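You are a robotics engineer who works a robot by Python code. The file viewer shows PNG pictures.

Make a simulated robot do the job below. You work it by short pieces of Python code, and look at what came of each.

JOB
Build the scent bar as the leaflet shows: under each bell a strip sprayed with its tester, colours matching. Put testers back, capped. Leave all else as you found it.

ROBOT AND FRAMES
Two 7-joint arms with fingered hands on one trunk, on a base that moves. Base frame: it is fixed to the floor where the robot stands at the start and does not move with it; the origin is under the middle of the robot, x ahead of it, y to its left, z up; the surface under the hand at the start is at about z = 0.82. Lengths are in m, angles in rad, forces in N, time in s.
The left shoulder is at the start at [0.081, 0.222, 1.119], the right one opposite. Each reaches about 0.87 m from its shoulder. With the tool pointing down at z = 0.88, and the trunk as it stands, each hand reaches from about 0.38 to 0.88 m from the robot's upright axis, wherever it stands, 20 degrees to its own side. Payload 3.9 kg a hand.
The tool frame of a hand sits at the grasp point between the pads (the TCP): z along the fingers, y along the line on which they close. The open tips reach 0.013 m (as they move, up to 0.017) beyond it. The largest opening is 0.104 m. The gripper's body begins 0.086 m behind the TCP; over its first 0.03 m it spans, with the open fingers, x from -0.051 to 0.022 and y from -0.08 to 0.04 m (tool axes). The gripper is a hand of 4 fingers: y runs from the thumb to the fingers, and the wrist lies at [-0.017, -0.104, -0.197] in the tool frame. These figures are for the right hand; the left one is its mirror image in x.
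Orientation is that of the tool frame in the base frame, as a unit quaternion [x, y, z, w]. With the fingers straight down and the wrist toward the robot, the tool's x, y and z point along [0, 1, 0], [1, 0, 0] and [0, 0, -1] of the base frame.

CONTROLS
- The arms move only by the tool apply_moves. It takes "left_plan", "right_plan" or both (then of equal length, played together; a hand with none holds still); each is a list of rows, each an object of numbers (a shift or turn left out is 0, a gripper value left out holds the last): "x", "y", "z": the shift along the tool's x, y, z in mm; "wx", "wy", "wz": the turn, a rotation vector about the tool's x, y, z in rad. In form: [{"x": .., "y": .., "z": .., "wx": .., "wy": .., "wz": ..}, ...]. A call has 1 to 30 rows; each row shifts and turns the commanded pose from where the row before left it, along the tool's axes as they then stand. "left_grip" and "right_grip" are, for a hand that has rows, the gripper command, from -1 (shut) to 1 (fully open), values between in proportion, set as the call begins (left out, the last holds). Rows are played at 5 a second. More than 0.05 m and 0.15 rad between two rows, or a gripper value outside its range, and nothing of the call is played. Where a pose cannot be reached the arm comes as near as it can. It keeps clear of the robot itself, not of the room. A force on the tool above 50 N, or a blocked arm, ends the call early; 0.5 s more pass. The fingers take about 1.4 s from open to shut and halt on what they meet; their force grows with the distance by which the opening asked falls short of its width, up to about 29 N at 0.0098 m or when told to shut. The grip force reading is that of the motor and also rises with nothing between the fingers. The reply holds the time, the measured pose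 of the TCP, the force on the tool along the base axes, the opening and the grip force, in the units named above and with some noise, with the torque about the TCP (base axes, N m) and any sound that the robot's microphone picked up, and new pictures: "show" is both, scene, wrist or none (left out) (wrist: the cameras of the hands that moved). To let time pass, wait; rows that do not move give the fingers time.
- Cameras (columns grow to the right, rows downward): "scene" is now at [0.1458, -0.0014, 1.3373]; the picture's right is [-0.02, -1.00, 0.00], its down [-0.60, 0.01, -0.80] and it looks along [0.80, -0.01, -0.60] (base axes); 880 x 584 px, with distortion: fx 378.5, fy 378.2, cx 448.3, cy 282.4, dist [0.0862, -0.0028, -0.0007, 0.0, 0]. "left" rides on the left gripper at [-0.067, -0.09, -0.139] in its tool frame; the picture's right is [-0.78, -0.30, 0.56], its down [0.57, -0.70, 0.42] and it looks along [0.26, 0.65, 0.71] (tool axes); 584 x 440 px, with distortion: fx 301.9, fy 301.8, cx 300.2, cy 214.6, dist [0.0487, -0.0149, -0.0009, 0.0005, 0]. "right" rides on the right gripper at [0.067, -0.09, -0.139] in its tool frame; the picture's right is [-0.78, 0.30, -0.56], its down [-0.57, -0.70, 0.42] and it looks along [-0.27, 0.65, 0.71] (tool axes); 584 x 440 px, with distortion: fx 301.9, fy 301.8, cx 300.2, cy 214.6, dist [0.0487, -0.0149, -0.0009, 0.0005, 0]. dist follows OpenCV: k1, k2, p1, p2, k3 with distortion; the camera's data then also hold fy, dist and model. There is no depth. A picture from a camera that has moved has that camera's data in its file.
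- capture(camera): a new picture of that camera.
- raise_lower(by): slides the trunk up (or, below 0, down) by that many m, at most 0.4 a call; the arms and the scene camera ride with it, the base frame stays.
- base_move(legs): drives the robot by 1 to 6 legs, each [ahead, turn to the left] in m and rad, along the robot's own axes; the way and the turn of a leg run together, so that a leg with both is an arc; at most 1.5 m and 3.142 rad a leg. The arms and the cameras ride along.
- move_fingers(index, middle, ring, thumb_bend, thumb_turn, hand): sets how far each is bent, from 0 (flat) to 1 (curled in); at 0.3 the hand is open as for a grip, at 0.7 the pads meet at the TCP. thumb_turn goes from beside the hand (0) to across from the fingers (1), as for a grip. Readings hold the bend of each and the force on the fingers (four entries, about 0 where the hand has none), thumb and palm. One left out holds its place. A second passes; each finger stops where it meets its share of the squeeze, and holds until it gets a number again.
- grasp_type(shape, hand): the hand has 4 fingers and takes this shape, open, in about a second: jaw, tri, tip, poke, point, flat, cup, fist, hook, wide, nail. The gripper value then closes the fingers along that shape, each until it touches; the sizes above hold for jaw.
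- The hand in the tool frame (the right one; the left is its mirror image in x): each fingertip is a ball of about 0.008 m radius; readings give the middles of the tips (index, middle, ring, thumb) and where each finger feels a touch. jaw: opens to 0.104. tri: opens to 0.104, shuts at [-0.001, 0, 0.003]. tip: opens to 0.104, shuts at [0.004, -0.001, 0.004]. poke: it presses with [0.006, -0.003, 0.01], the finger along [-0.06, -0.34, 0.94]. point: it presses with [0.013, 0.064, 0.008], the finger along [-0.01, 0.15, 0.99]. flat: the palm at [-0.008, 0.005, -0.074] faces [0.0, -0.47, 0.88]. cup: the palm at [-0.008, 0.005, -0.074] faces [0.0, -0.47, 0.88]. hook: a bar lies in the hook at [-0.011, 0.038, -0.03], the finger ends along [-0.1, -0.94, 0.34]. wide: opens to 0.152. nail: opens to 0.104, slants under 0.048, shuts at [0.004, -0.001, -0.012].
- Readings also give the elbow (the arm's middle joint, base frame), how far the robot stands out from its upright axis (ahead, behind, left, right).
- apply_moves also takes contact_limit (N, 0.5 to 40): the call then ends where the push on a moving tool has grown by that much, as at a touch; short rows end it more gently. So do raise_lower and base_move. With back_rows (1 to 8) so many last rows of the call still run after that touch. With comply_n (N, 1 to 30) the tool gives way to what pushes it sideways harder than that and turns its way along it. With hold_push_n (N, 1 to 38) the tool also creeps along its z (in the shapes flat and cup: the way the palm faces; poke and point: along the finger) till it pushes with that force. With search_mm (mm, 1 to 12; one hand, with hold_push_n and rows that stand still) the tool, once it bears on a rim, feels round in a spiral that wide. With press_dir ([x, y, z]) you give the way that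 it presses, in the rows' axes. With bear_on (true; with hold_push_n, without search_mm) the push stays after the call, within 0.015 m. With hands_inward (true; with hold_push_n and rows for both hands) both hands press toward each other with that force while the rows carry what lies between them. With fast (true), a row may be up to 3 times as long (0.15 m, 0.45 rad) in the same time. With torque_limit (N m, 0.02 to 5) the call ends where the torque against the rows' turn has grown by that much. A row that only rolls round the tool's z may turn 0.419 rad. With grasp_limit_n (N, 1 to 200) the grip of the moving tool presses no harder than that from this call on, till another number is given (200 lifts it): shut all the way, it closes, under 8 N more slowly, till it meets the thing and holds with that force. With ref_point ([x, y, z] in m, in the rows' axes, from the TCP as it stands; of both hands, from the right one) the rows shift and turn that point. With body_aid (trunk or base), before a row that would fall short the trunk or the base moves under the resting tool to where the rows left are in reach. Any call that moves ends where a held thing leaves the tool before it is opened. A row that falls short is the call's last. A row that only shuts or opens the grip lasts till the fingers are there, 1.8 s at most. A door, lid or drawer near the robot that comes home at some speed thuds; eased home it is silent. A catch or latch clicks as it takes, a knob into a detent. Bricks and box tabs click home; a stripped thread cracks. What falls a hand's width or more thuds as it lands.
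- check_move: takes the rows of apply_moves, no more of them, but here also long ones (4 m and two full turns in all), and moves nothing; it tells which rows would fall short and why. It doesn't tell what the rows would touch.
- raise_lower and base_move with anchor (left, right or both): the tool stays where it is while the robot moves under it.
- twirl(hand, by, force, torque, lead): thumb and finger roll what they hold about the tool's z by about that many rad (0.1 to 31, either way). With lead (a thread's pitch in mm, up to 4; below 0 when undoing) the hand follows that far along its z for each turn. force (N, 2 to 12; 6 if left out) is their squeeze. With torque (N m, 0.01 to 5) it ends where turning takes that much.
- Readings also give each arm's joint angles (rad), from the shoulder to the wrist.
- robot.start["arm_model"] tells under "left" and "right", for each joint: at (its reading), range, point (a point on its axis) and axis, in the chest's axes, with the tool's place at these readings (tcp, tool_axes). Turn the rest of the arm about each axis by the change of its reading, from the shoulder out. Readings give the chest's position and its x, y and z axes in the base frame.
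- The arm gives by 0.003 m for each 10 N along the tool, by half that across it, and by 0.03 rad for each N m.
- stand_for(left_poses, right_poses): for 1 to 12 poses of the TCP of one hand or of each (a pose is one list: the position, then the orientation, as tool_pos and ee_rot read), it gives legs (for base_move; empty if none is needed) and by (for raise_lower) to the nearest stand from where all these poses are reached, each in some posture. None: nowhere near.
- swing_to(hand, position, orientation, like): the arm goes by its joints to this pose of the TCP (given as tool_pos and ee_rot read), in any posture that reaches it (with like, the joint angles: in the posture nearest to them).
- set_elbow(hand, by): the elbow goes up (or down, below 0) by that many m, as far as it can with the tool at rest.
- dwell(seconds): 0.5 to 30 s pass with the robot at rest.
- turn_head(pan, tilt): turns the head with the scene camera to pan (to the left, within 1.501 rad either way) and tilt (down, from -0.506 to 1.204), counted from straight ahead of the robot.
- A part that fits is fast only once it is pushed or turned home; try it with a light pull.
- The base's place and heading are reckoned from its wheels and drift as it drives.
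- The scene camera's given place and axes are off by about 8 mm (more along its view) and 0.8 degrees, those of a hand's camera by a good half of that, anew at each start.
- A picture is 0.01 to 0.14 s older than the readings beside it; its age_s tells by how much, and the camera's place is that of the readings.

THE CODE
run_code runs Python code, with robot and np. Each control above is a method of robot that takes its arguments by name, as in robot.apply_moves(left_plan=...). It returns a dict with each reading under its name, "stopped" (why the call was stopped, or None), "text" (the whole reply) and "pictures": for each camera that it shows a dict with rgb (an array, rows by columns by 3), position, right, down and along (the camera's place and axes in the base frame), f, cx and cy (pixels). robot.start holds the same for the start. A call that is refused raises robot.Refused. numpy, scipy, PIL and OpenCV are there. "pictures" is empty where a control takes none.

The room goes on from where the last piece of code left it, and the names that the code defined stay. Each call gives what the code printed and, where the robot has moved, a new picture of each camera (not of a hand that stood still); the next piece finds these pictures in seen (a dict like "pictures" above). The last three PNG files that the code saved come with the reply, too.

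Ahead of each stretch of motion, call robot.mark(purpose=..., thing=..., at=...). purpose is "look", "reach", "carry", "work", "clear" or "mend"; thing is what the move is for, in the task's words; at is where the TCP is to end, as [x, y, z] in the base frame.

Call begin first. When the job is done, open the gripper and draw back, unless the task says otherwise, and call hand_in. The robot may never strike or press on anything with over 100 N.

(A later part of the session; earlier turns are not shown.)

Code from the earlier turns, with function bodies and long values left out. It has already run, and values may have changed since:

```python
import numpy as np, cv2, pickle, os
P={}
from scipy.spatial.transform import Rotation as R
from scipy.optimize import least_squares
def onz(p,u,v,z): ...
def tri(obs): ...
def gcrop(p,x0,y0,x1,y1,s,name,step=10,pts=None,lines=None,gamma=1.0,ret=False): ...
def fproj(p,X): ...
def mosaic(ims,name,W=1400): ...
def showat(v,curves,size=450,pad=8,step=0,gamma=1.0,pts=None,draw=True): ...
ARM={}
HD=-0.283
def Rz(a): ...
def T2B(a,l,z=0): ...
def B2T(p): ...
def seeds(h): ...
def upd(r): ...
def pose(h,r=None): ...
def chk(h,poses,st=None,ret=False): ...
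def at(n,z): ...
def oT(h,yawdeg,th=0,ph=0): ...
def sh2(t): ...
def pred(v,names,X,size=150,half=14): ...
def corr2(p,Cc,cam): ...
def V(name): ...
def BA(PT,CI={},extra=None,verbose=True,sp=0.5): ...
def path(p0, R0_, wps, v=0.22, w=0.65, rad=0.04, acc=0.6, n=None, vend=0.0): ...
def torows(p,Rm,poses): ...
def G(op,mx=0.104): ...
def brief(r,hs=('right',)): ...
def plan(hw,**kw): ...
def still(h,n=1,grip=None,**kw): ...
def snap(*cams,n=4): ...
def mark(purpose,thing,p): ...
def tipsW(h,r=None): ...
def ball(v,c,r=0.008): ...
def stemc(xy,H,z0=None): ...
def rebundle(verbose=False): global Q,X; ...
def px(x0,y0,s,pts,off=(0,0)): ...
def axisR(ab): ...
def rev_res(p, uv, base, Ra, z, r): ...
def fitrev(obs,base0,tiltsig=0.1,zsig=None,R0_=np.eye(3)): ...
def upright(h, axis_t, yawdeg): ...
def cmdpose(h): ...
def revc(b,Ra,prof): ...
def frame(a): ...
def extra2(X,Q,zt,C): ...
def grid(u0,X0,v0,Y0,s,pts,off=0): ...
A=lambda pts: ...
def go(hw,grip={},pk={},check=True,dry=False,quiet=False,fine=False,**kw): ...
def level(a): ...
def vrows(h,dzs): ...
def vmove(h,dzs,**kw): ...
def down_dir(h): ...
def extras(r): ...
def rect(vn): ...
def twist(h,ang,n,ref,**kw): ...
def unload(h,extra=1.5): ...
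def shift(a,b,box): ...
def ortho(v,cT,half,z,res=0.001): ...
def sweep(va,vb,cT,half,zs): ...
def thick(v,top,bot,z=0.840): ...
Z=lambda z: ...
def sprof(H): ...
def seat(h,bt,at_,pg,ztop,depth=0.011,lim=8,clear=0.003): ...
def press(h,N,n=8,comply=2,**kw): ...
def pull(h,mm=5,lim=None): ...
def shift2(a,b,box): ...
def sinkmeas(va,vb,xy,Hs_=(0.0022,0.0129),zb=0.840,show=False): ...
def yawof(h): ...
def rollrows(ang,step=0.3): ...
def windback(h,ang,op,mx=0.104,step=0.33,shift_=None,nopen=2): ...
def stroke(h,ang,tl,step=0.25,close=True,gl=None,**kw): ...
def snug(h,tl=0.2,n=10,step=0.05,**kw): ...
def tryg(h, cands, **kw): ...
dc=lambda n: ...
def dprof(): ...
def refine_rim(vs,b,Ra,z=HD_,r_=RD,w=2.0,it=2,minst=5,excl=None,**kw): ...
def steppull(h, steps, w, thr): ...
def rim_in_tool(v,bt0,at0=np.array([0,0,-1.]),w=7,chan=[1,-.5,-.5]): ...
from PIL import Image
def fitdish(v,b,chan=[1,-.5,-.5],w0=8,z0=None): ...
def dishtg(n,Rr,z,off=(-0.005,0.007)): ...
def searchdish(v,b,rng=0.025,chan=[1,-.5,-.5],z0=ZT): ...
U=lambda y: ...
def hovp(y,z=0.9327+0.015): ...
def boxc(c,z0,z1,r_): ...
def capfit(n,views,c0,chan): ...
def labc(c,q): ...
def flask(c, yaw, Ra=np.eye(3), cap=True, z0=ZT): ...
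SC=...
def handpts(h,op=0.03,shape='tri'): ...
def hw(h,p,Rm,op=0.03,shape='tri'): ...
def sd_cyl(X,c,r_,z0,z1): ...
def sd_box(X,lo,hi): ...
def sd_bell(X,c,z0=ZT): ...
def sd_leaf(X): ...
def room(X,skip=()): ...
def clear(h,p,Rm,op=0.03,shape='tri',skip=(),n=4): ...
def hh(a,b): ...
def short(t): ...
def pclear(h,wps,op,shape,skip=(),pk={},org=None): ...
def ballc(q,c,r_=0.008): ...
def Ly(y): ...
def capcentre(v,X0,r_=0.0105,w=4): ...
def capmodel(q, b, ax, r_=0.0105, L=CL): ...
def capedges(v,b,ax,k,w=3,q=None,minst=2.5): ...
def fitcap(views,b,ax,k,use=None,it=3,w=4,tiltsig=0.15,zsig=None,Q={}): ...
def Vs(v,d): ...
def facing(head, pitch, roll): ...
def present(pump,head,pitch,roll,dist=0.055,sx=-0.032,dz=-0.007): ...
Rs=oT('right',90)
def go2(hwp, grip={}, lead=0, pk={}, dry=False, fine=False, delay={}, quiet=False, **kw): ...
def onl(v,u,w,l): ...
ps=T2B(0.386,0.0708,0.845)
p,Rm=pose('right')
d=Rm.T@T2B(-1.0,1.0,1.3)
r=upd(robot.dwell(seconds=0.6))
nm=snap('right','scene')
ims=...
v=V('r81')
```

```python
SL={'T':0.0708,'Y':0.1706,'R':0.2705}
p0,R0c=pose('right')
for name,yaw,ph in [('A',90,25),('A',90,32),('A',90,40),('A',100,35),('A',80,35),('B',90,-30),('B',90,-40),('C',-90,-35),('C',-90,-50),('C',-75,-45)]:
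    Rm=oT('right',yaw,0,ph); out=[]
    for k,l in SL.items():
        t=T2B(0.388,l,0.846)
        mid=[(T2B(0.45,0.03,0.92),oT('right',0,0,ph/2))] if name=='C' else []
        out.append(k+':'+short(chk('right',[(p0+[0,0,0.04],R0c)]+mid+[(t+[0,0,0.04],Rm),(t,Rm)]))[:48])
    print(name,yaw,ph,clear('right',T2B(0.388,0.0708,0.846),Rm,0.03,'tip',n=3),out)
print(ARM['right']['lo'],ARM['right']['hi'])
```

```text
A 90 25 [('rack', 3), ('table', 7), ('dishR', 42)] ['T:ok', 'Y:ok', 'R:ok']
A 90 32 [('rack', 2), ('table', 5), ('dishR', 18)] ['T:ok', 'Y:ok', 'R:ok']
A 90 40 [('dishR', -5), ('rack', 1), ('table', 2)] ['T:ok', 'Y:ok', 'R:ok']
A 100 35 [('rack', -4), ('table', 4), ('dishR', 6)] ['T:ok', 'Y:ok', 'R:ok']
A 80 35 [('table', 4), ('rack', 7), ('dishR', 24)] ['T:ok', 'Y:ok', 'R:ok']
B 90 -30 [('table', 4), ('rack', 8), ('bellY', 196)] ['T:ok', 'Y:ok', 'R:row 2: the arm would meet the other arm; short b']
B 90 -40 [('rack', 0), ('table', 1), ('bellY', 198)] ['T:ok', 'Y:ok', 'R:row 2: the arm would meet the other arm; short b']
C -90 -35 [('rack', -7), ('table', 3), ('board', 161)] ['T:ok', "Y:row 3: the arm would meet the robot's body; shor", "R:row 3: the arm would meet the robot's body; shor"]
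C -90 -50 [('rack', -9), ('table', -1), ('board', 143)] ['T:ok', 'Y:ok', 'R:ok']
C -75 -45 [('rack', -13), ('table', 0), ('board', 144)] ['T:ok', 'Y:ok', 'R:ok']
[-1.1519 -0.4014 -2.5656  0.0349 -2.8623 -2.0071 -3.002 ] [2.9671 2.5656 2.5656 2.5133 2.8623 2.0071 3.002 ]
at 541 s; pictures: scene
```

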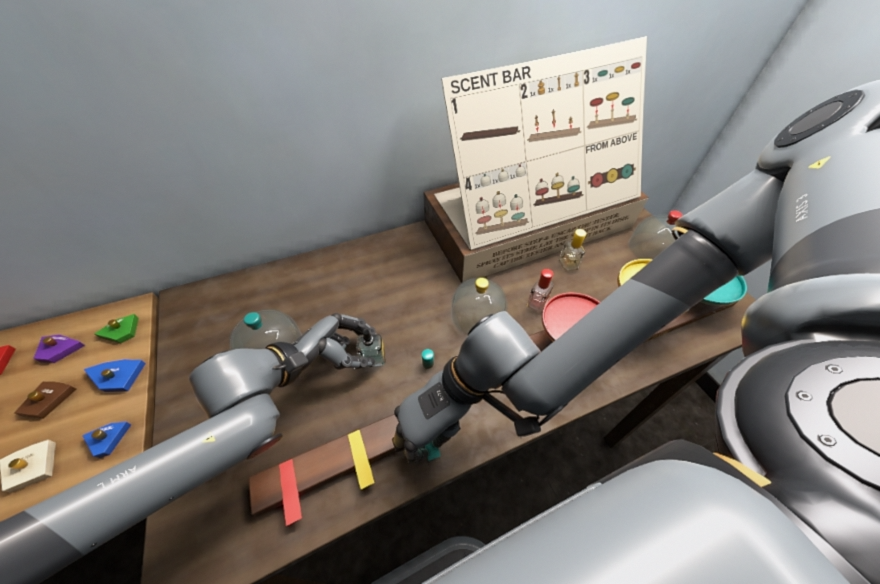

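```python
RA=oT('right',90,0,31)
hov=T2B(0.388,0.068,0.882)
mark('mend','teal strip',hov)
r=go2({'right':[(p0+[0,0,0.02],R0c),(hov,RA)]},grip={'right':G(0.036)},lead=1,pk=dict(v=0.08,rad=0.008),grasp_limit_n=200)
r=upd(robot.grasp_type(shape='tip',hand='right')); brief(r)
nm=snap('right','scene')
ims=[gcrop(P[nm[0]],200,200,420,400,4,None,10,ret=True,gamma=0.7),gcrop(P[nm[1]],385,385,470,475,9,None,10,ret=True,gamma=0.6)]
mosaic(ims,'a.png',1700)
```

```text
7 rows
right T [0.3876 0.0676 0.8818] B [ 0.3911 -0.0433  0.8818] F [-0.6, -0.4, 0.2] M [0.03, 0.0, -0.01] op 0.0323 gf 0.1 ff [0.0, 0.1, 0.0, 0.0, 0.0, 0.1]
   q [1.129, 1.431, -2.222, 2.244, 0.471, 0.51, 0.133] elbowT [ 0.3028 -0.3204  1.2691] z [ 0.1393  0.4959 -0.8571] tips [[0.0091, 0.0266, 0.0042], [-0.0114, 0.0257, 0.0026], [-0.0304, -0.007, -0.0536], [-0.0005, -0.0259, 0.0033]]
t 543.4 stopped None chest z 1.2575 {'left_touch': [[-0.0096, 0.015, 0.0043], [0.0114, 0.0143, 0.0041], None, [-0.0001, -0.0172, 0.0019]], "right joints allow a turn about the tool's z of": [0.349, -4.189]}
right T [0.3876 0.0677 0.8816] B [ 0.3911 -0.0432  0.8816] F [0.8, -0.5, 0.4] M [-0.02, 0.02, 0.01] op 0.1014 gf 0.1 ff [0.0, 0.1, 0.0, 0.0, 0.1, 0.0]
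   q [1.127, 1.431, -2.22, 2.244, 0.471, 0.508, 0.129] elbowT [ 0.3028 -0.3204  1.2691] z [ 0.1427  0.4919 -0.8588] tips [[0.0122, 0.0563, 0.0046], [-0.0105, -0.0047, -0.0416], [-0.0304, -0.007, -0.0536], [0.0001, -0.059, 0.0004]]
t 544.3 stopped None chest z 1.2575 {'left_touch': [[-0.009, 0.0153, 0.0039], [0.0106, 0.0148, 0.0036], None, [-0.0005, -0.0175, 0.0023]]}
views ['r82', 's82']
at 544 s; pictures: scene, right, a.png
```

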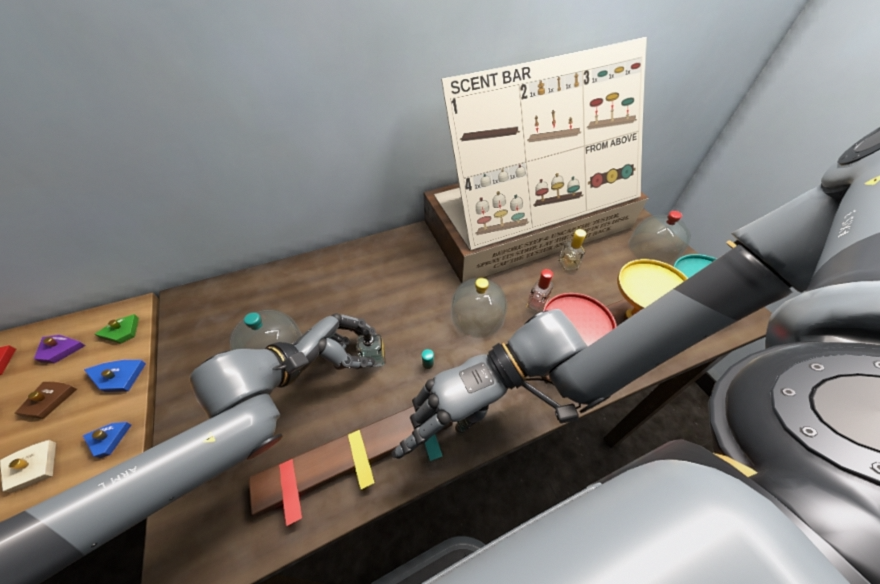

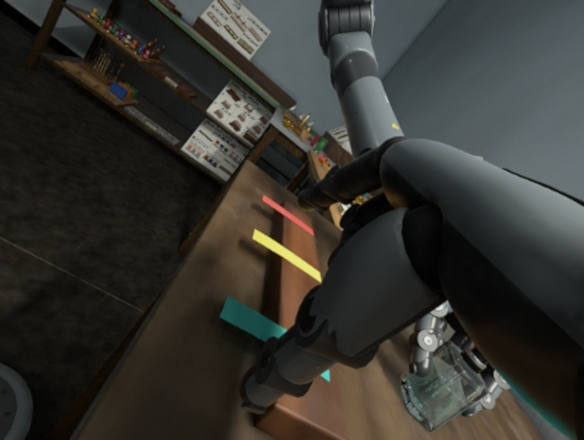

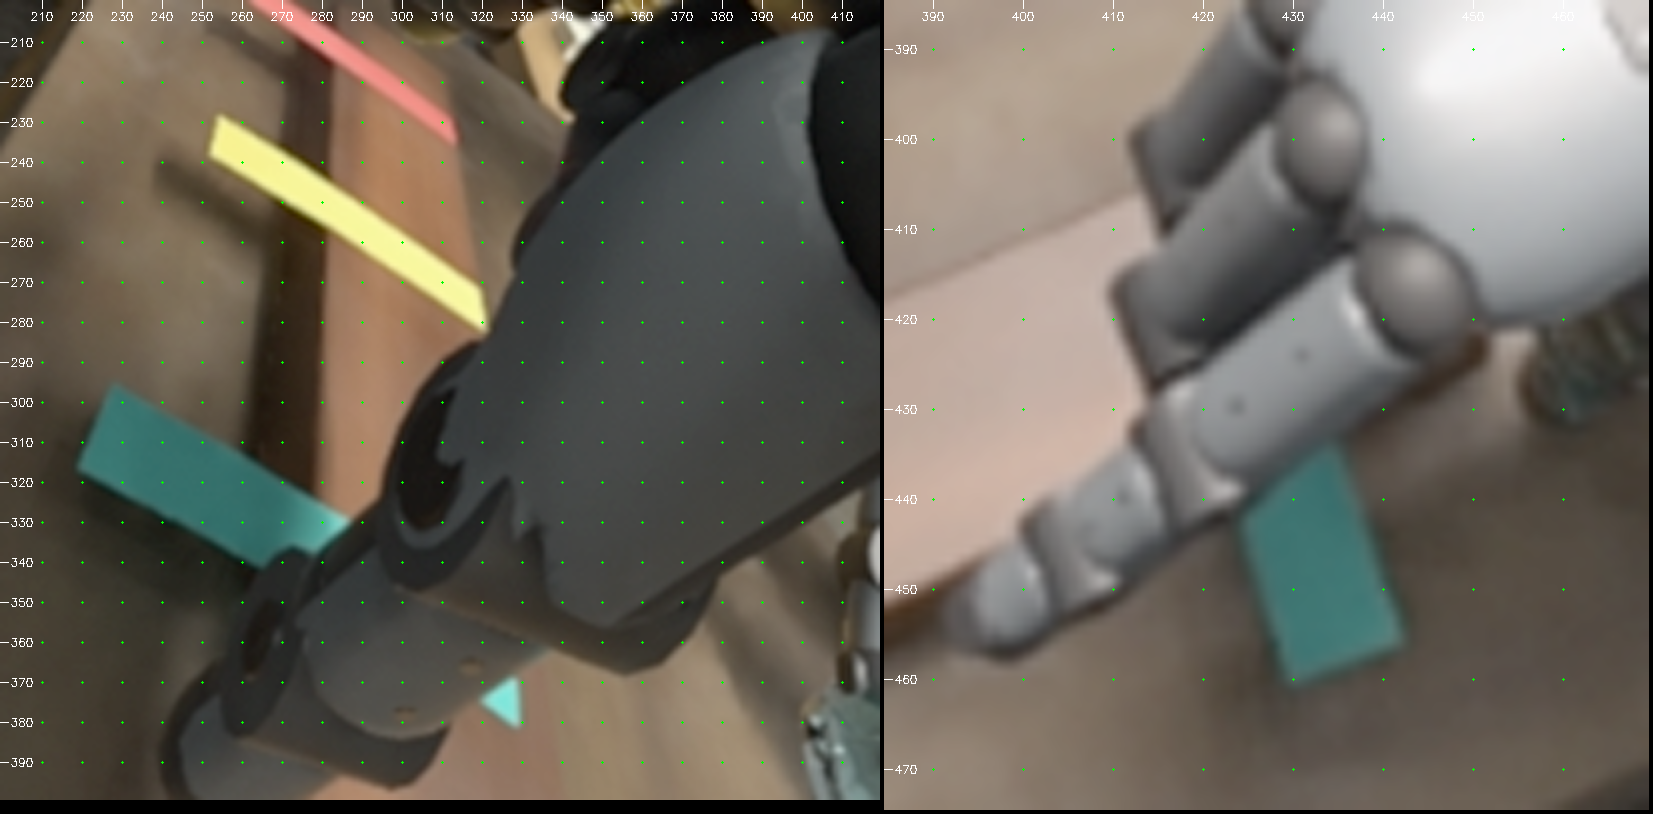

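```python
for q,s in [((228,295),(429.7,461)),((218.5,316.7),(442.5,455.8))]:
    X,res=tri([(V('r82'),*q),(V('s82'),*s)]); print(B2T(X),res,B2T(onz(V('s82'),*s,0.841)))
print(B2T(onz(V('r82'),329.5,381.5,0.8402)),B2T(onz(V('r82'),287,329.5,0.8405)))
print('rack edge by scene',B2T(onz(V('s82'),390,450.5,0.84)),B2T(onz(V('s82'),450,421.8,0.84)))
for q,s in [((254,228),(360.7,489.3)),((251.5,238),(374.2,482.6))]:
    X,res=tri([(V('r82'),*q),(V('s69'),*(SC['Y'][3] if q[0]==254 else SC['Y'][2]))]); print('yellow',B2T(X),res)
```

```text
[0.367  0.0767 0.8375] [array([-1.7, -0.7]), array([-0.2, -0.8])] [0.365  0.0771 0.841 ]
[0.3656 0.0562 0.8376] [array([-1.5, -0.6]), array([-0.2, -0.6])] [0.3638 0.0567 0.841 ]
[0.4462 0.0526 0.8402] [0.4127 0.0736 0.8405]
rack edge by scene [0.4034 0.1269 0.84  ] [0.4053 0.0256 0.84  ]
yellow [0.3729 0.1808 0.8384] [array([-0.5, -0.2]), array([-0.1, -0.4])]
yellow [0.3731 0.1609 0.838 ] [array([-0.5, -0.2]), array([-0.1, -0.4])]
at 544 s; pictures: none, as the robot has not moved
```

```python
p0,R0c=pose('right'); PIN=np.array([0.004,-0.0005,0.004])
for ph in (38,43,48):
    for th in (-10,-18,-26):
        Rm=oT('right',90,th,ph); out=[]
        for k,l in (('T',0.0655),('Y',0.1708),('R',0.2705)):
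            t=T2B(0.387,l,0.841)-Rm@PIN
            out.append(k+':'+short(chk('right',[(t+[0,0,0.04],Rm),(t,Rm)]))[:40])
        t=T2B(0.387,0.0655,0.841)-Rm@PIN; t2=T2B(0.387,0.1708,0.841)-Rm@PIN
        print(ph,th,clear('right',t,Rm,0.022,'tip',n=4),clear('right',t2,Rm,0.022,'tip',n=2),out)
```

```text
38 -10 [('rack', 1), ('table', 4), ('dishR', 10), ('board', 33)] [('rack', 1), ('table', 4)] ['T:ok', 'Y:ok', 'R:ok']
38 -18 [('rack', 2), ('table', 4), ('dishR', 30), ('board', 41)] [('rack', 2), ('table', 4)] ['T:ok', 'Y:ok', 'R:ok']
38 -26 [('rack', 2), ('table', 5), ('board', 52), ('dishR', 53)] [('rack', 2), ('table', 5)] ['T:ok', 'Y:ok', 'R:ok']
43 -10 [('rack', 1), ('dishR', 2), ('table', 3), ('board', 19)] [('rack', 1), ('table', 3)] ['T:ok', 'Y:ok', 'R:ok']
43 -18 [('rack', 2), ('table', 3), ('dishR', 25), ('board', 28)] [('rack', 2), ('table', 3)] ['T:ok', 'Y:ok', 'R:ok']
43 -26 [('rack', 2), ('table', 3), ('board', 42), ('dishR', 49)] [('rack', 2), ('table', 3)] ['T:ok', 'Y:ok', 'R:ok']
48 -10 [('dishR', -2), ('rack', 1), ('table', 1), ('board', 6)] [('rack', 1), ('table', 1)] ['T:ok', 'Y:ok', 'R:ok']
48 -18 [('table', 2), ('rack', 2), ('board', 19), ('dishR', 21)] [('table', 2), ('rack', 2)] ['T:ok', 'Y:ok', 'R:ok']
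48 -26 [('table', 1), ('rack', 2), ('board', 35), ('dishR', 47)] [('table', 1), ('rack', 2)] ['T:ok', 'Y:ok', 'R:ok']
at 544 s; pictures: scene
```

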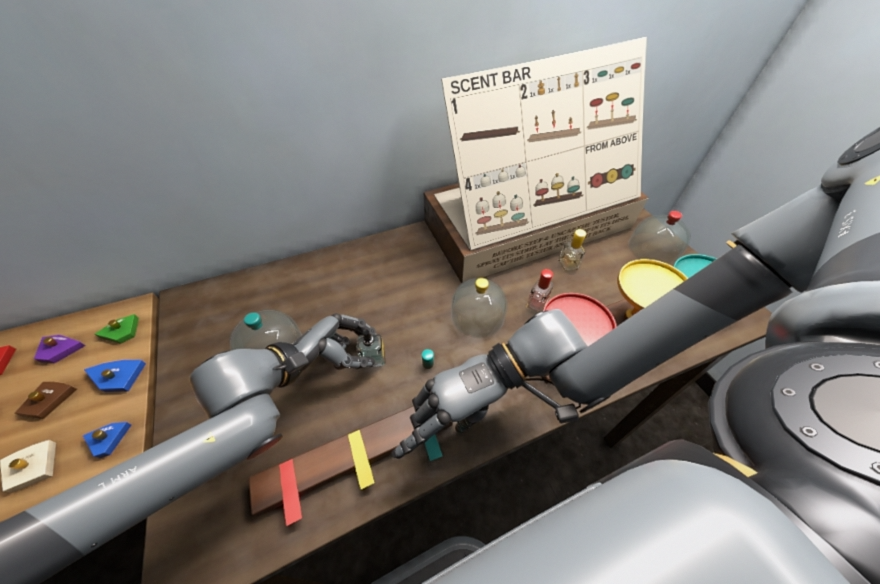

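```python
RA=oT('right',90,-22,43)
TH=np.array([0.001,-0.0205,0.0032])
tg=T2B(0.386,0.0655-0.021,0.830)-RA@TH
w=[(tg+[0,0,0.03],RA),(tg,RA)]
print(pclear('right',w,0.024,'tip'))
mark('mend','teal strip',tg)
r=go2({'right':w},grip={'right':G(0.024)},lead=2,pk=dict(v=0.06,rad=0.008,w=0.5))
print([B2T(t) for t in tipsW('right')[[0,3]]])
nm=snap('right','scene')
ims=[gcrop(P[nm[0]],200,200,380,380,4.5,None,10,ret=True,gamma=0.6),gcrop(P[nm[1]],395,395,470,475,10,None,10,ret=True,gamma=0.6)]
mosaic(ims,'a.png',1700)
```

```text
[('table', 4), ('rack', 6), ('dishR', 33), ('board', 35)]
10 rows
right T [0.387  0.0568 0.8461] B [ 0.3875 -0.0535  0.8461] F [-1.0, 0.3, -0.4] M [0.01, 0.0, -0.01] op 0.023 gf 0.1 ff [0.0, 0.0, 0.0, 0.0, 0.0, 0.0]
   q [0.642, 1.389, -1.955, 2.164, 0.794, 0.763, -0.572] elbowT [ 0.266  -0.3336  1.2057] z [ 0.5342  0.5024 -0.6799] tips [[0.0085, 0.0182, 0.0042], [-0.0112, -0.004, -0.0452], [-0.0304, -0.007, -0.0536], [-0.0006, -0.0208, 0.0028]]
t 548.2 stopped None chest z 1.2575 {'left_touch': [[-0.009, 0.0147, 0.0044], [0.0119, 0.0136, 0.0042], None, [-0.001, -0.0163, 0.0022]], "right joints allow a turn about the tool's z of": [2.269, -2.094]}
[array([0.3806, 0.075 , 0.8533]), array([0.3887, 0.0432, 0.8302])]
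views ['r83', 's83']
at 548 s; pictures: scene, right, a.png
```

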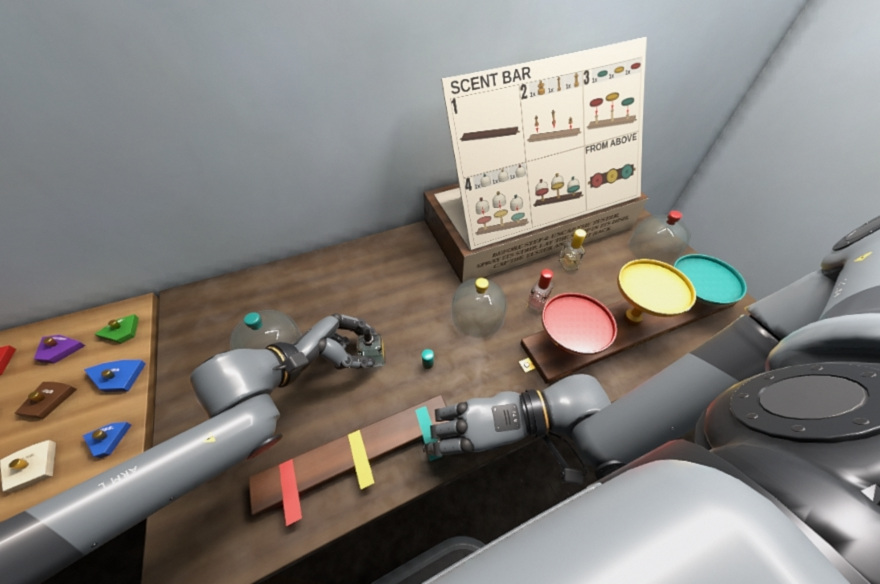

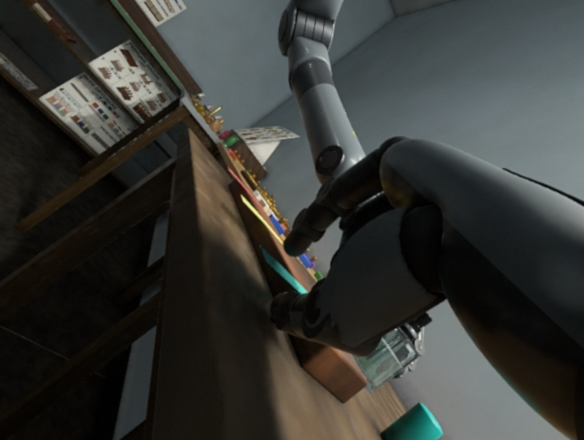

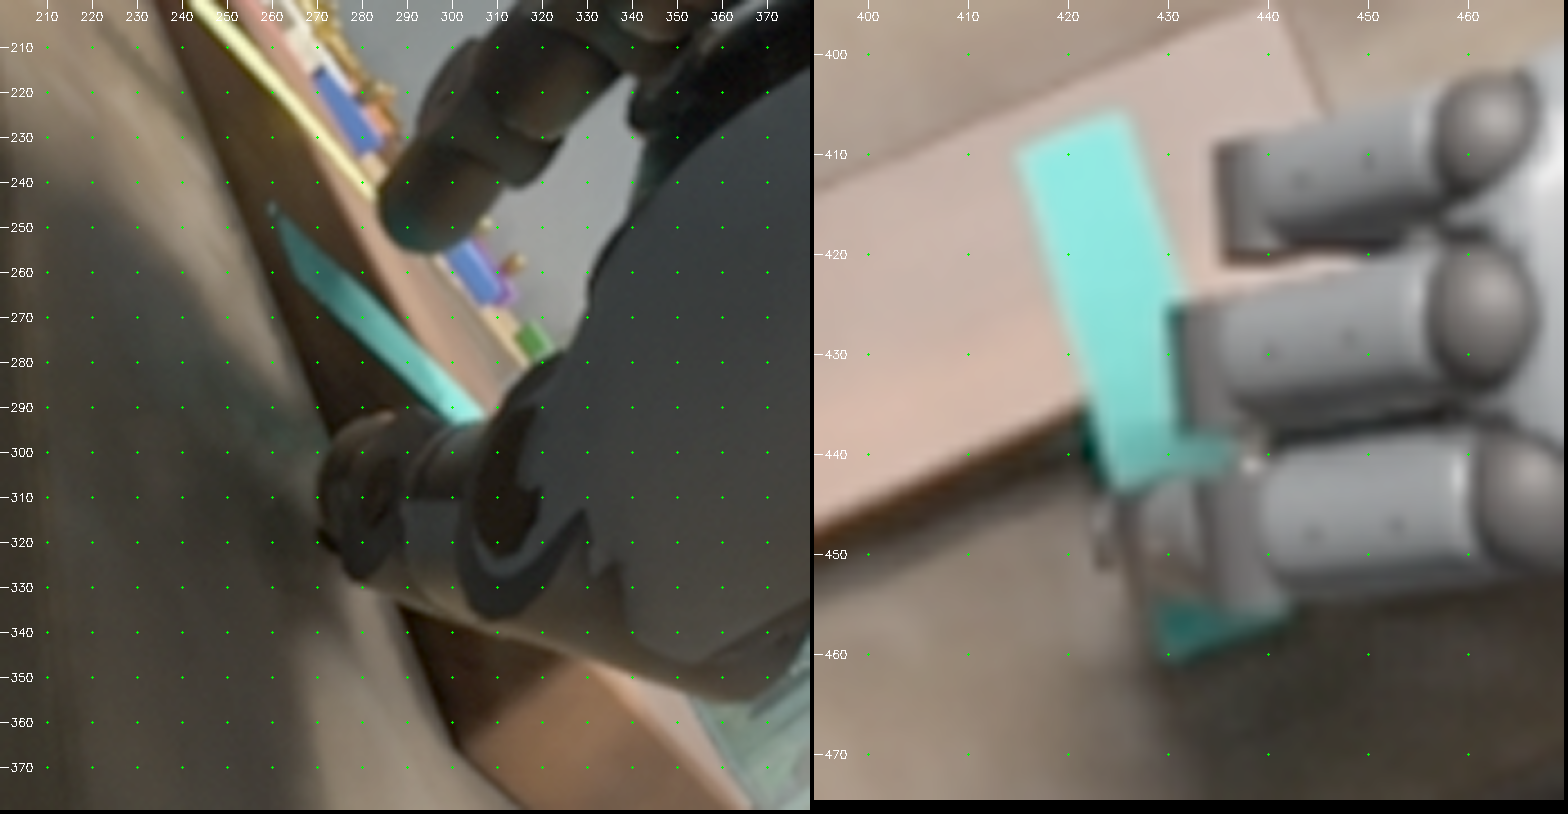

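```python
v=V('r83')
for q,s in [((259.5,244),(429.5,461)),((264.5,261),(442.5,456))]:
    X,res=tri([(v,*q),(V('s83'),*s)]); print(B2T(X),res)
for q in [(280,276),(297,292)]: print(onl(v,*q,0.0555))
print([B2T(onz(V('s83'),*q,0.8402)) for q in [(414.5,409.5),(426,404.8),(424.5,443.5)]])
```

```text
[0.367  0.0766 0.8379] [array([-1.5, -1.2]), array([ 0.1, -0.9])]
[0.3654 0.0559 0.8372] [array([-1.3, -1. ]), array([ 0.1, -0.7])]
[0.3804 0.0555 0.838 ]
[0.3973 0.0555 0.8389]
[array([0.4468, 0.0711, 0.8402]), array([0.4464, 0.0509, 0.8402]), array([0.3914, 0.0752, 0.8402])]
at 548 s; pictures: none, as the robot has not moved
```

```python
p,Rm=pose('right')
mark('mend','teal strip',p+T2B(0,0.0125,0.004))
r=go({'right':[(p+T2B(0,0.0125,-0.001),RA)]},pk=dict(v=0.03),fine=True,quiet=True)
print([B2T(t) for t in tipsW('right')[[0,3]]],r['right_finger forces'])
nm0=snap('right')
r=upd(robot.apply_moves(right_plan=vrows('right',[0,0,0,1.5,1.5,1.5,0,0]),right_grip=-1,grasp_limit_n=6)); brief(r)
nm=snap('right','scene')
ims=[gcrop(P[k],220,200,360,340,4.5,None,10,ret=True,gamma=0.6) for k in (nm0[0],nm[0])]+[gcrop(P[nm[1]],395,395,470,475,8,None,10,ret=True,gamma=0.6)]
mosaic(ims,'a.png',1900)
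```

```text
[array([0.3795, 0.0886, 0.8525]), array([0.3863, 0.0579, 0.8293])] [0.0, 0.0, 0.1, 0.1, 1.1, 0.0]
views ['r84']
right T [0.3863 0.0685 0.8499] B [ 0.3901 -0.0421  0.8499] F [0.5, -0.2, 0.3] M [0.0, 0.01, -0.03] op 0.0002 gf 6.1 ff [0.2, 0.0, 0.0, 0.0, 0.1, 0.0]
   q [0.623, 1.374, -1.927, 2.189, 0.833, 0.735, -0.613] elbowT [ 0.2625 -0.3313  1.2009] z [ 0.5417  0.5013 -0.6747] tips [[0.0072, 0.0028, 0.0039], [-0.011, -0.0027, -0.0566], [-0.0298, -0.0058, -0.0626], [-0.0018, -0.0076, 0.0032]]
t 552.1 stopped None chest z 1.2575 {'left_mean force': [-0.07, -0.16, 0.87], 'left_touch': [[-0.0092, 0.0134, 0.0028], [0.0104, 0.0135, 0.0049], None, [-0.0001, -0.018, 0.0019]], 'right_mean force': [0.1, 0.22, 0.0], "right joints allow a turn about the tool's z of": [2.269, -1.92]}
views ['r85', 's85']
at 552 s; pictures: scene, right, a.png
```

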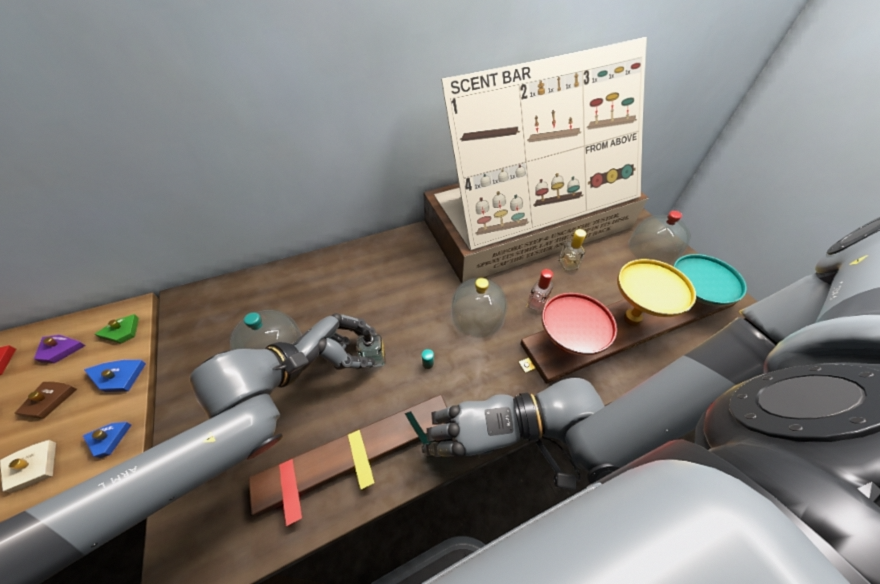

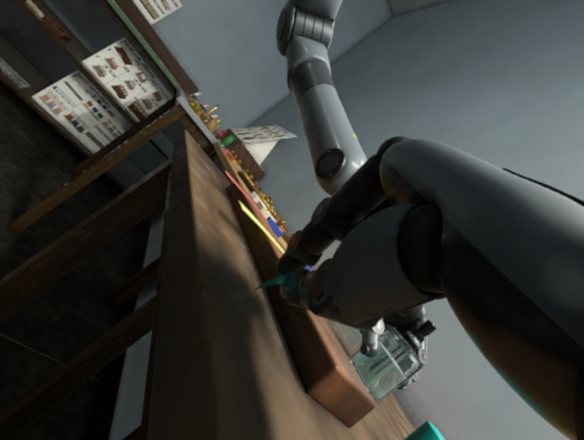

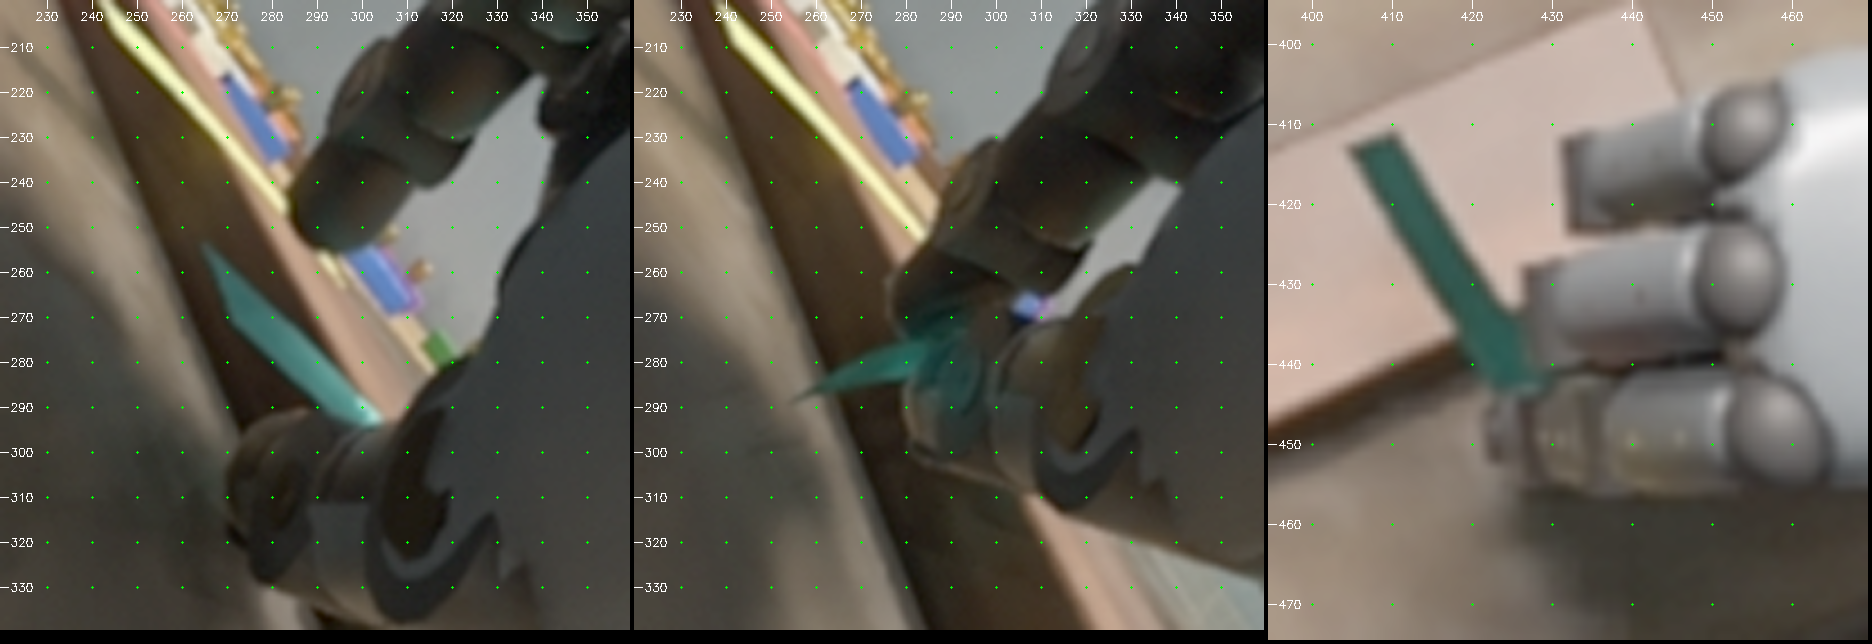

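```python
r=upd(robot.dwell(seconds=0.8)); brief(r); print(r['right_bend'])
nm=snap('right','scene','left')
ims=[gcrop(P[nm[0]],220,200,360,340,4.5,None,10,ret=True,gamma=0.6),gcrop(P[nm[1]],395,395,470,475,8,None,10,ret=True,gamma=0.6)]
mosaic(ims,'a.png',1900)
```

```text
right T [0.3863 0.0686 0.8498] B [ 0.3901 -0.042   0.8498] F [0.2, 0.9, -0.3] M [-0.02, 0.02, 0.03] op 0.0002 gf 6.6 ff [0.0, 0.1, 0.1, 0.0, 0.0, 0.0]
   q [0.623, 1.374, -1.927, 2.189, 0.833, 0.735, -0.613] elbowT [ 0.2625 -0.3313  1.2009] z [ 0.5417  0.5013 -0.6747] tips [[0.0072, 0.0028, 0.0039], [-0.0114, -0.0018, -0.0566], [-0.03, -0.0044, -0.0642], [-0.0018, -0.0076, 0.0032]]
t 553.2 stopped None chest z 1.2575 {'left_mean force': [0.19, -0.29, 0.61], 'left_touch': [[-0.008, 0.0135, 0.0042], [0.0112, 0.0143, 0.0047], None, [0.0002, -0.018, 0.0017]], 'right_mean force': [0.17, 0.2, 0.1]}
[0.7, 1.0, 1.0, 0.7, 1.0]
views ['r86', 's86', 'l86']
at 553 s; pictures: scene, a.png
```

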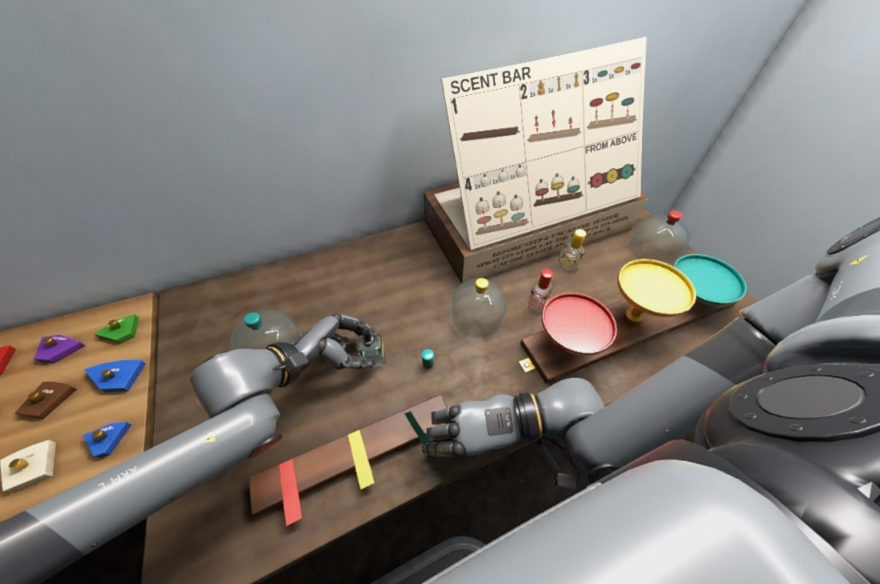

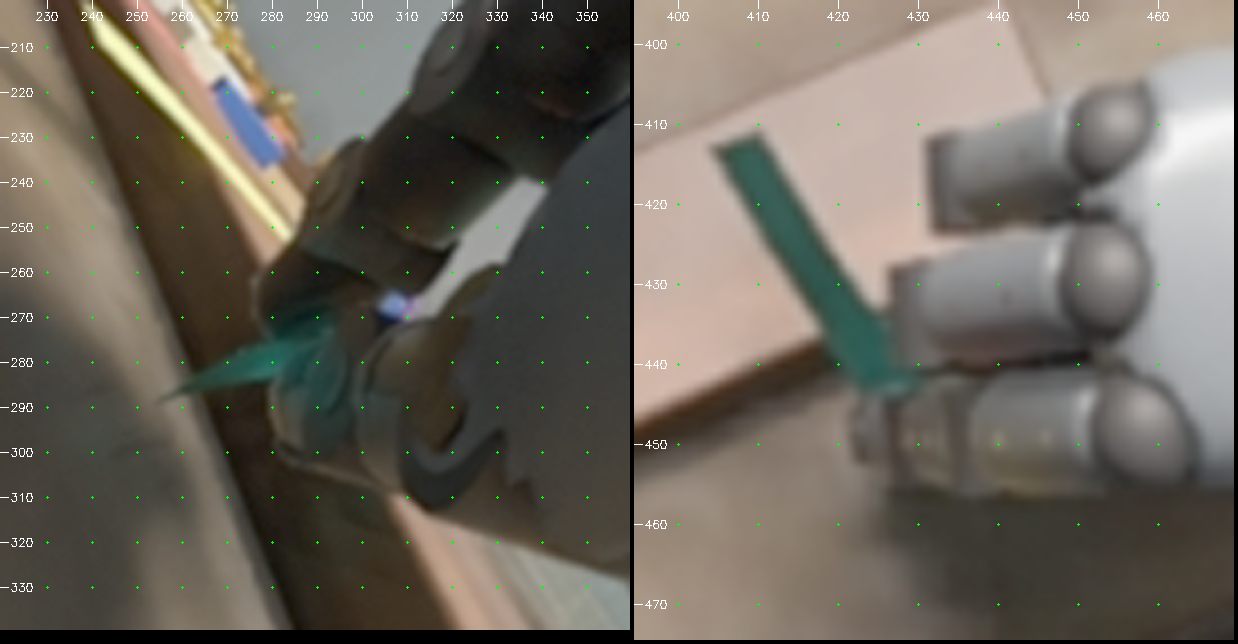

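```python
p,Rm=pose('right')
mark('carry','teal strip',p+[0,0,0.025])
r=upd(robot.apply_moves(right_plan=vrows('right',[2,5,7,7,4]),right_grip=-1,grasp_limit_n=10)); brief(r)
nm=snap('right','scene','left')
ims=[gcrop(P[nm[0]],220,200,360,340,4.5,None,10,ret=True,gamma=0.6),gcrop(P[nm[1]],395,395,470,475,8,None,10,ret=True,gamma=0.6)]
mosaic(ims,'a.png',1900)
```

```text
right T [0.3872 0.0692 0.8748] B [ 0.3911 -0.0417  0.8748] F [0.0, -1.1, -0.6] M [-0.01, -0.02, -0.03] op 0.0002 gf 10.0 ff [0.0, 0.1, 0.0, 0.0, 0.0, 0.1]
   q [0.639, 1.449, -1.918, 2.274, 0.819, 0.703, -0.597] elbowT [ 0.2559 -0.3367  1.2186] z [ 0.5417  0.5013 -0.6747] tips [[0.0068, 0.0025, 0.0045], [-0.0114, -0.0018, -0.0566], [-0.03, -0.0044, -0.0642], [-0.0018, -0.0076, 0.0032]]
t 554.5 stopped None chest z 1.2575 {'left_touch': [[-0.0085, 0.0146, 0.0039], [0.0109, 0.0135, 0.0046], None, [0.0007, -0.0183, 0.0024]], "right joints allow a turn about the tool's z of": [1.396, -2.094]}
views ['r87', 's87', 'l87']
at 555 s; pictures: scene, right, a.png
```

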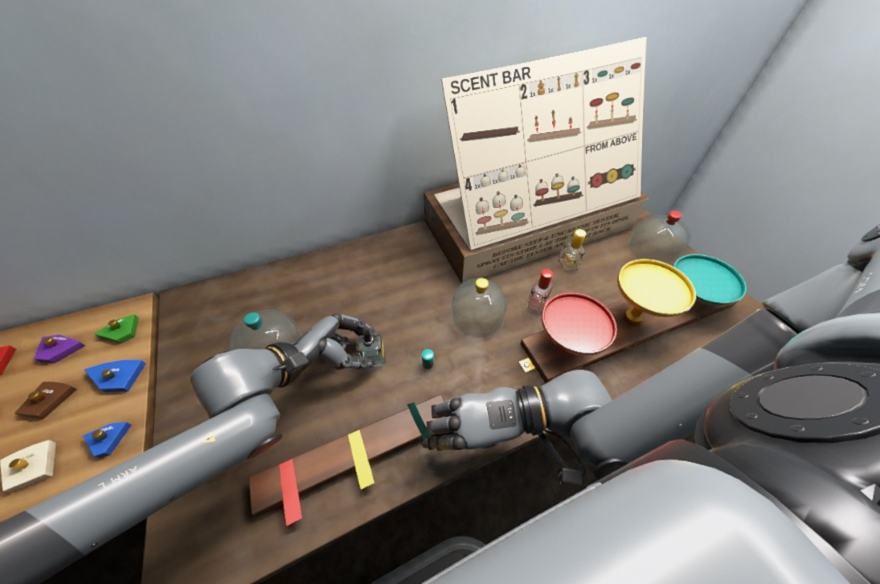

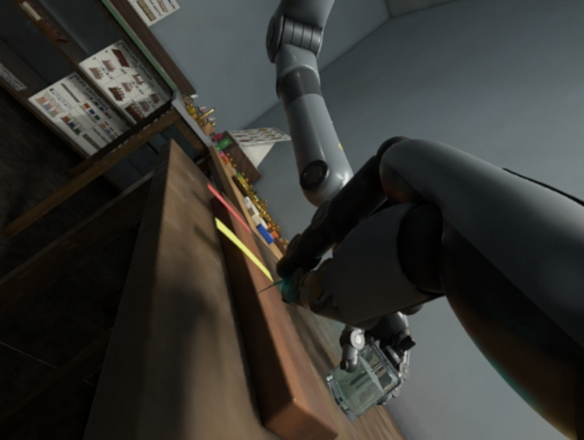

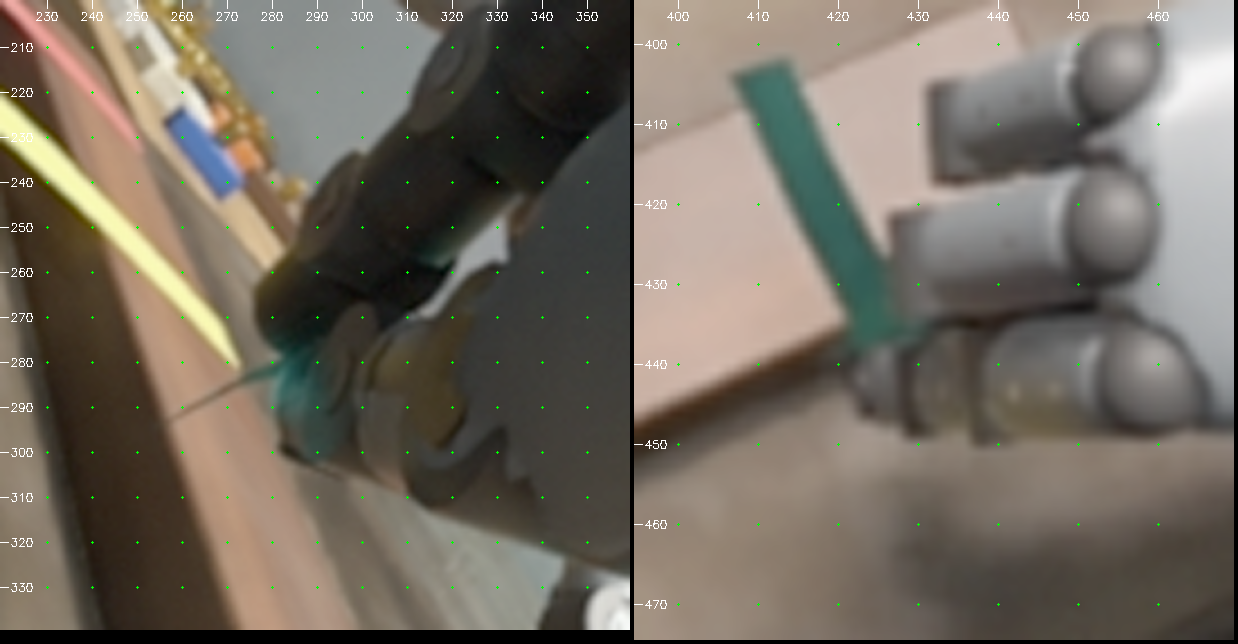

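```python
SLEN,SW=0.080,0.020
def stripc(c,Rm): # corners: far-left, far-right, near-right, near-left (x along the strip to its far end, y left)
    return c+np.array([[1,1,0],[1,-1,0],[-1,-1,0],[-1,1,0]])*[SLEN/2,SW/2,0]@Rm.T
def fitstrip(c0,R0_,corners,edges,pinch=None,sig=(0.01,0.4)):
    def f(x):
        Rm=R0_@R.from_rotvec(x[3:]).as_matrix(); C=stripc(x[:3],Rm); r=[]
        for v,i,q in corners: r+=list(fproj(V(v),C[i])[0]-q)
        for v,(i,j),q in edges:
            a,b=fproj(V(v),C[[i,j]]); t=(b-a)/np.linalg.norm(b-a); r.append(np.cross(t,np.array(q)-a))
        if pinch is not None: r.append((pinch-x[:3])@Rm[:,2]/0.001)
        return np.r_[r,(x[:3]-c0)/sig[0],x[3:]/sig[1]]
    s=least_squares(f,np.r_[c0,0,0,0],x_scale=[.01]*3+[.3]*3,loss='soft_l1'); Rm=R0_@R.from_rotvec(s.x[3:]).as_matrix()
    print('res',np.round(s.fun,1)); return s.x[:3],Rm
import warnings; warnings.filterwarnings('ignore')
p,Rm=pose('right'); pinch=tipsW('right')[[0,3]].mean(0)
c0=pinch+T2B(0.02,0.003,0.003); R00=Rz(HD+0.1)@R.from_euler('yx',[-0.0,-1.05]).as_matrix()
for ci in (3,2):
    c,Rs_=fitstrip(c0,R00,[('s87',0,(406.7,403.5)),('s87',1,(413.7,402)),('r87',ci,(256,293))],
      [('s87',(0,3),(410,412)),('s87',(0,3),(416,426)),('s87',(0,3),(422,437.5)),('s87',(1,2),(418,412)),('s87',(1,2),(425,426.5)),('r87',(2,3),(275,282.5))],pinch)
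    print(ci,'centre T',B2T(c),'axes T',Rz(-HD)@Rs_,'pinch in strip',Rs_.T@(pinch-c))
    print('   in tool',Rm.T@(c-p),Rm.T@Rs_)
    if ci==3: SC_t,SR_t=Rm.T@(c-p),Rm.T@Rs_; C=stripc(c,Rs_)
mosaic([showat(v,[C[[0,1,2,3,0]]],600,pad=15,gamma=0.6) for v in ('s87','r87')],'a.png')
```

```text
res [ 0.7  0.1 -3.8 -6.3 -0.4 -4.   0.9  0.8 -0.2 -0.9 -1.5  0.7  1.7  1.8 -0.5 -2.1 -0.4  0.3  0.3]
3 centre T [0.4246 0.0736 0.8519] axes T [[ 0.985  -0.1693  0.0336]
 [ 0.0261  0.3385  0.9406]
 [-0.1706 -0.9256  0.3378]] pinch in strip [-0.0408 -0.0111  0.0017]
   in tool [-0.0271 -0.0124  0.0324] [[-0.8571  0.5007  0.1215]
 [-0.0961 -0.3871  0.917 ]
 [ 0.5062  0.7743  0.3799]]
res [-2.3  0.1  0.4  0.2  0.2  0.  -1.2 -0.2 -0.3  1.   1.2 -0.5  7.6  0.2 -0.   0.   0.2 -1.2 -1.4]
2 centre T [0.4078 0.0738 0.8731] axes T [[ 0.725   0.4361 -0.5331]
 [ 0.1558  0.6501  0.7437]
 [ 0.6709 -0.6223  0.4034]] pinch in strip [-0.0184 -0.0095  0.0076]
   in tool [-0.0174  0.0022  0.0119] [[-0.8151 -0.0616  0.576 ]
 [ 0.574   0.0487  0.8174]
 [-0.0784  0.9969 -0.0043]]
at 555 s; pictures: a.png
```

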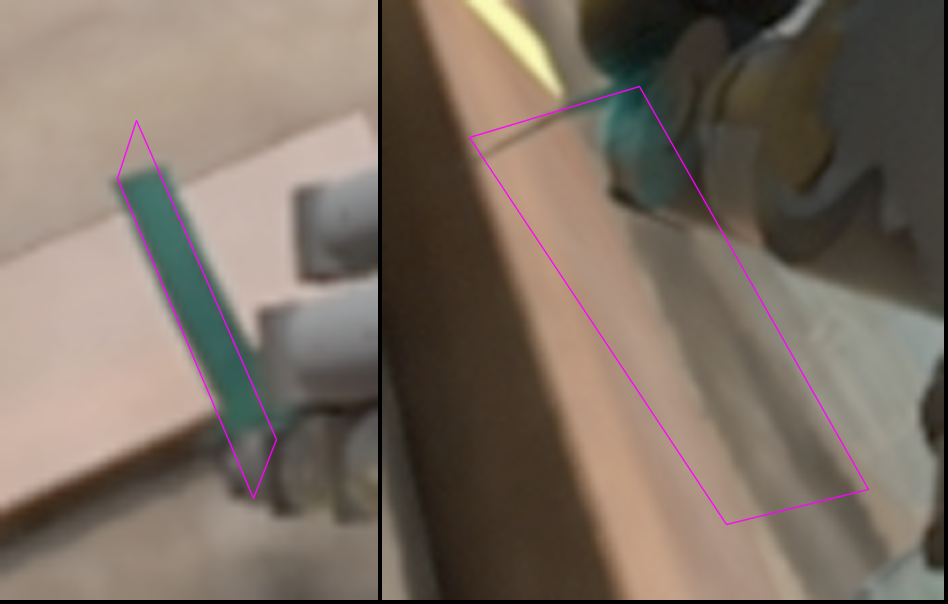

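```python
u=np.array([-0.81,0.58,0]); n_=np.array([0.58,0.81,0]); Rt=np.c_[u,np.cross(n_,u),n_]; print(Rt)
c0=pinch+Rm@u*0.02
c,Rs_=fitstrip(c0,Rm@Rt,[('s87',0,(406.7,403.5)),('s87',1,(413.7,402)),('r87',3,(256,293))],
      [('s87',(0,3),(410,412)),('s87',(0,3),(416,426)),('s87',(0,3),(422,437.5)),('s87',(1,2),(418,412)),('s87',(1,2),(425,426.5)),('r87',(0,3),(275,282.5)),('r87',(1,2),(316,257))],pinch,sig=(0.006,0.25))
print('centre T',B2T(c),'axes T',Rz(-HD)@Rs_,'pinch in strip',Rs_.T@(pinch-c))
SC_t,SR_t=Rm.T@(c-p),Rm.T@Rs_; C=stripc(c,Rs_); print(SC_t,SR_t)
mosaic([showat(v,[C[[0,1,2,3,0]]],600,pad=15,gamma=0.6) for v in ('s87','r87')],'a.png')
Image.fromarray(P['l87']['rgb']).save('b.png')
```

```text
[[-0.81    0.      0.58  ]
 [ 0.58   -0.      0.81  ]
 [ 0.      0.9925  0.    ]]
res [-0.4  0.3  0.7  3.9  0.3 -6.1  0.2  1.   0.6 -0.6 -0.6  1.   3.7 -1.7 -0.1  0.1  0.8 -1.1 -0.1 -0.7]
centre T [0.4008 0.0753 0.8871] axes T [[ 0.6533  0.6281 -0.4124]
 [ 0.1427  0.4301  0.8855]
 [ 0.7383 -0.6374  0.1942]] pinch in strip [-0.023  -0.0001 -0.0017]
[-0.0144  0.0129  0.0007] [[-0.7709 -0.2925  0.5592]
 [ 0.6104 -0.1217  0.7778]
 [-0.1594  0.941   0.2724]]
at 555 s; pictures: a.png, b.png
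```

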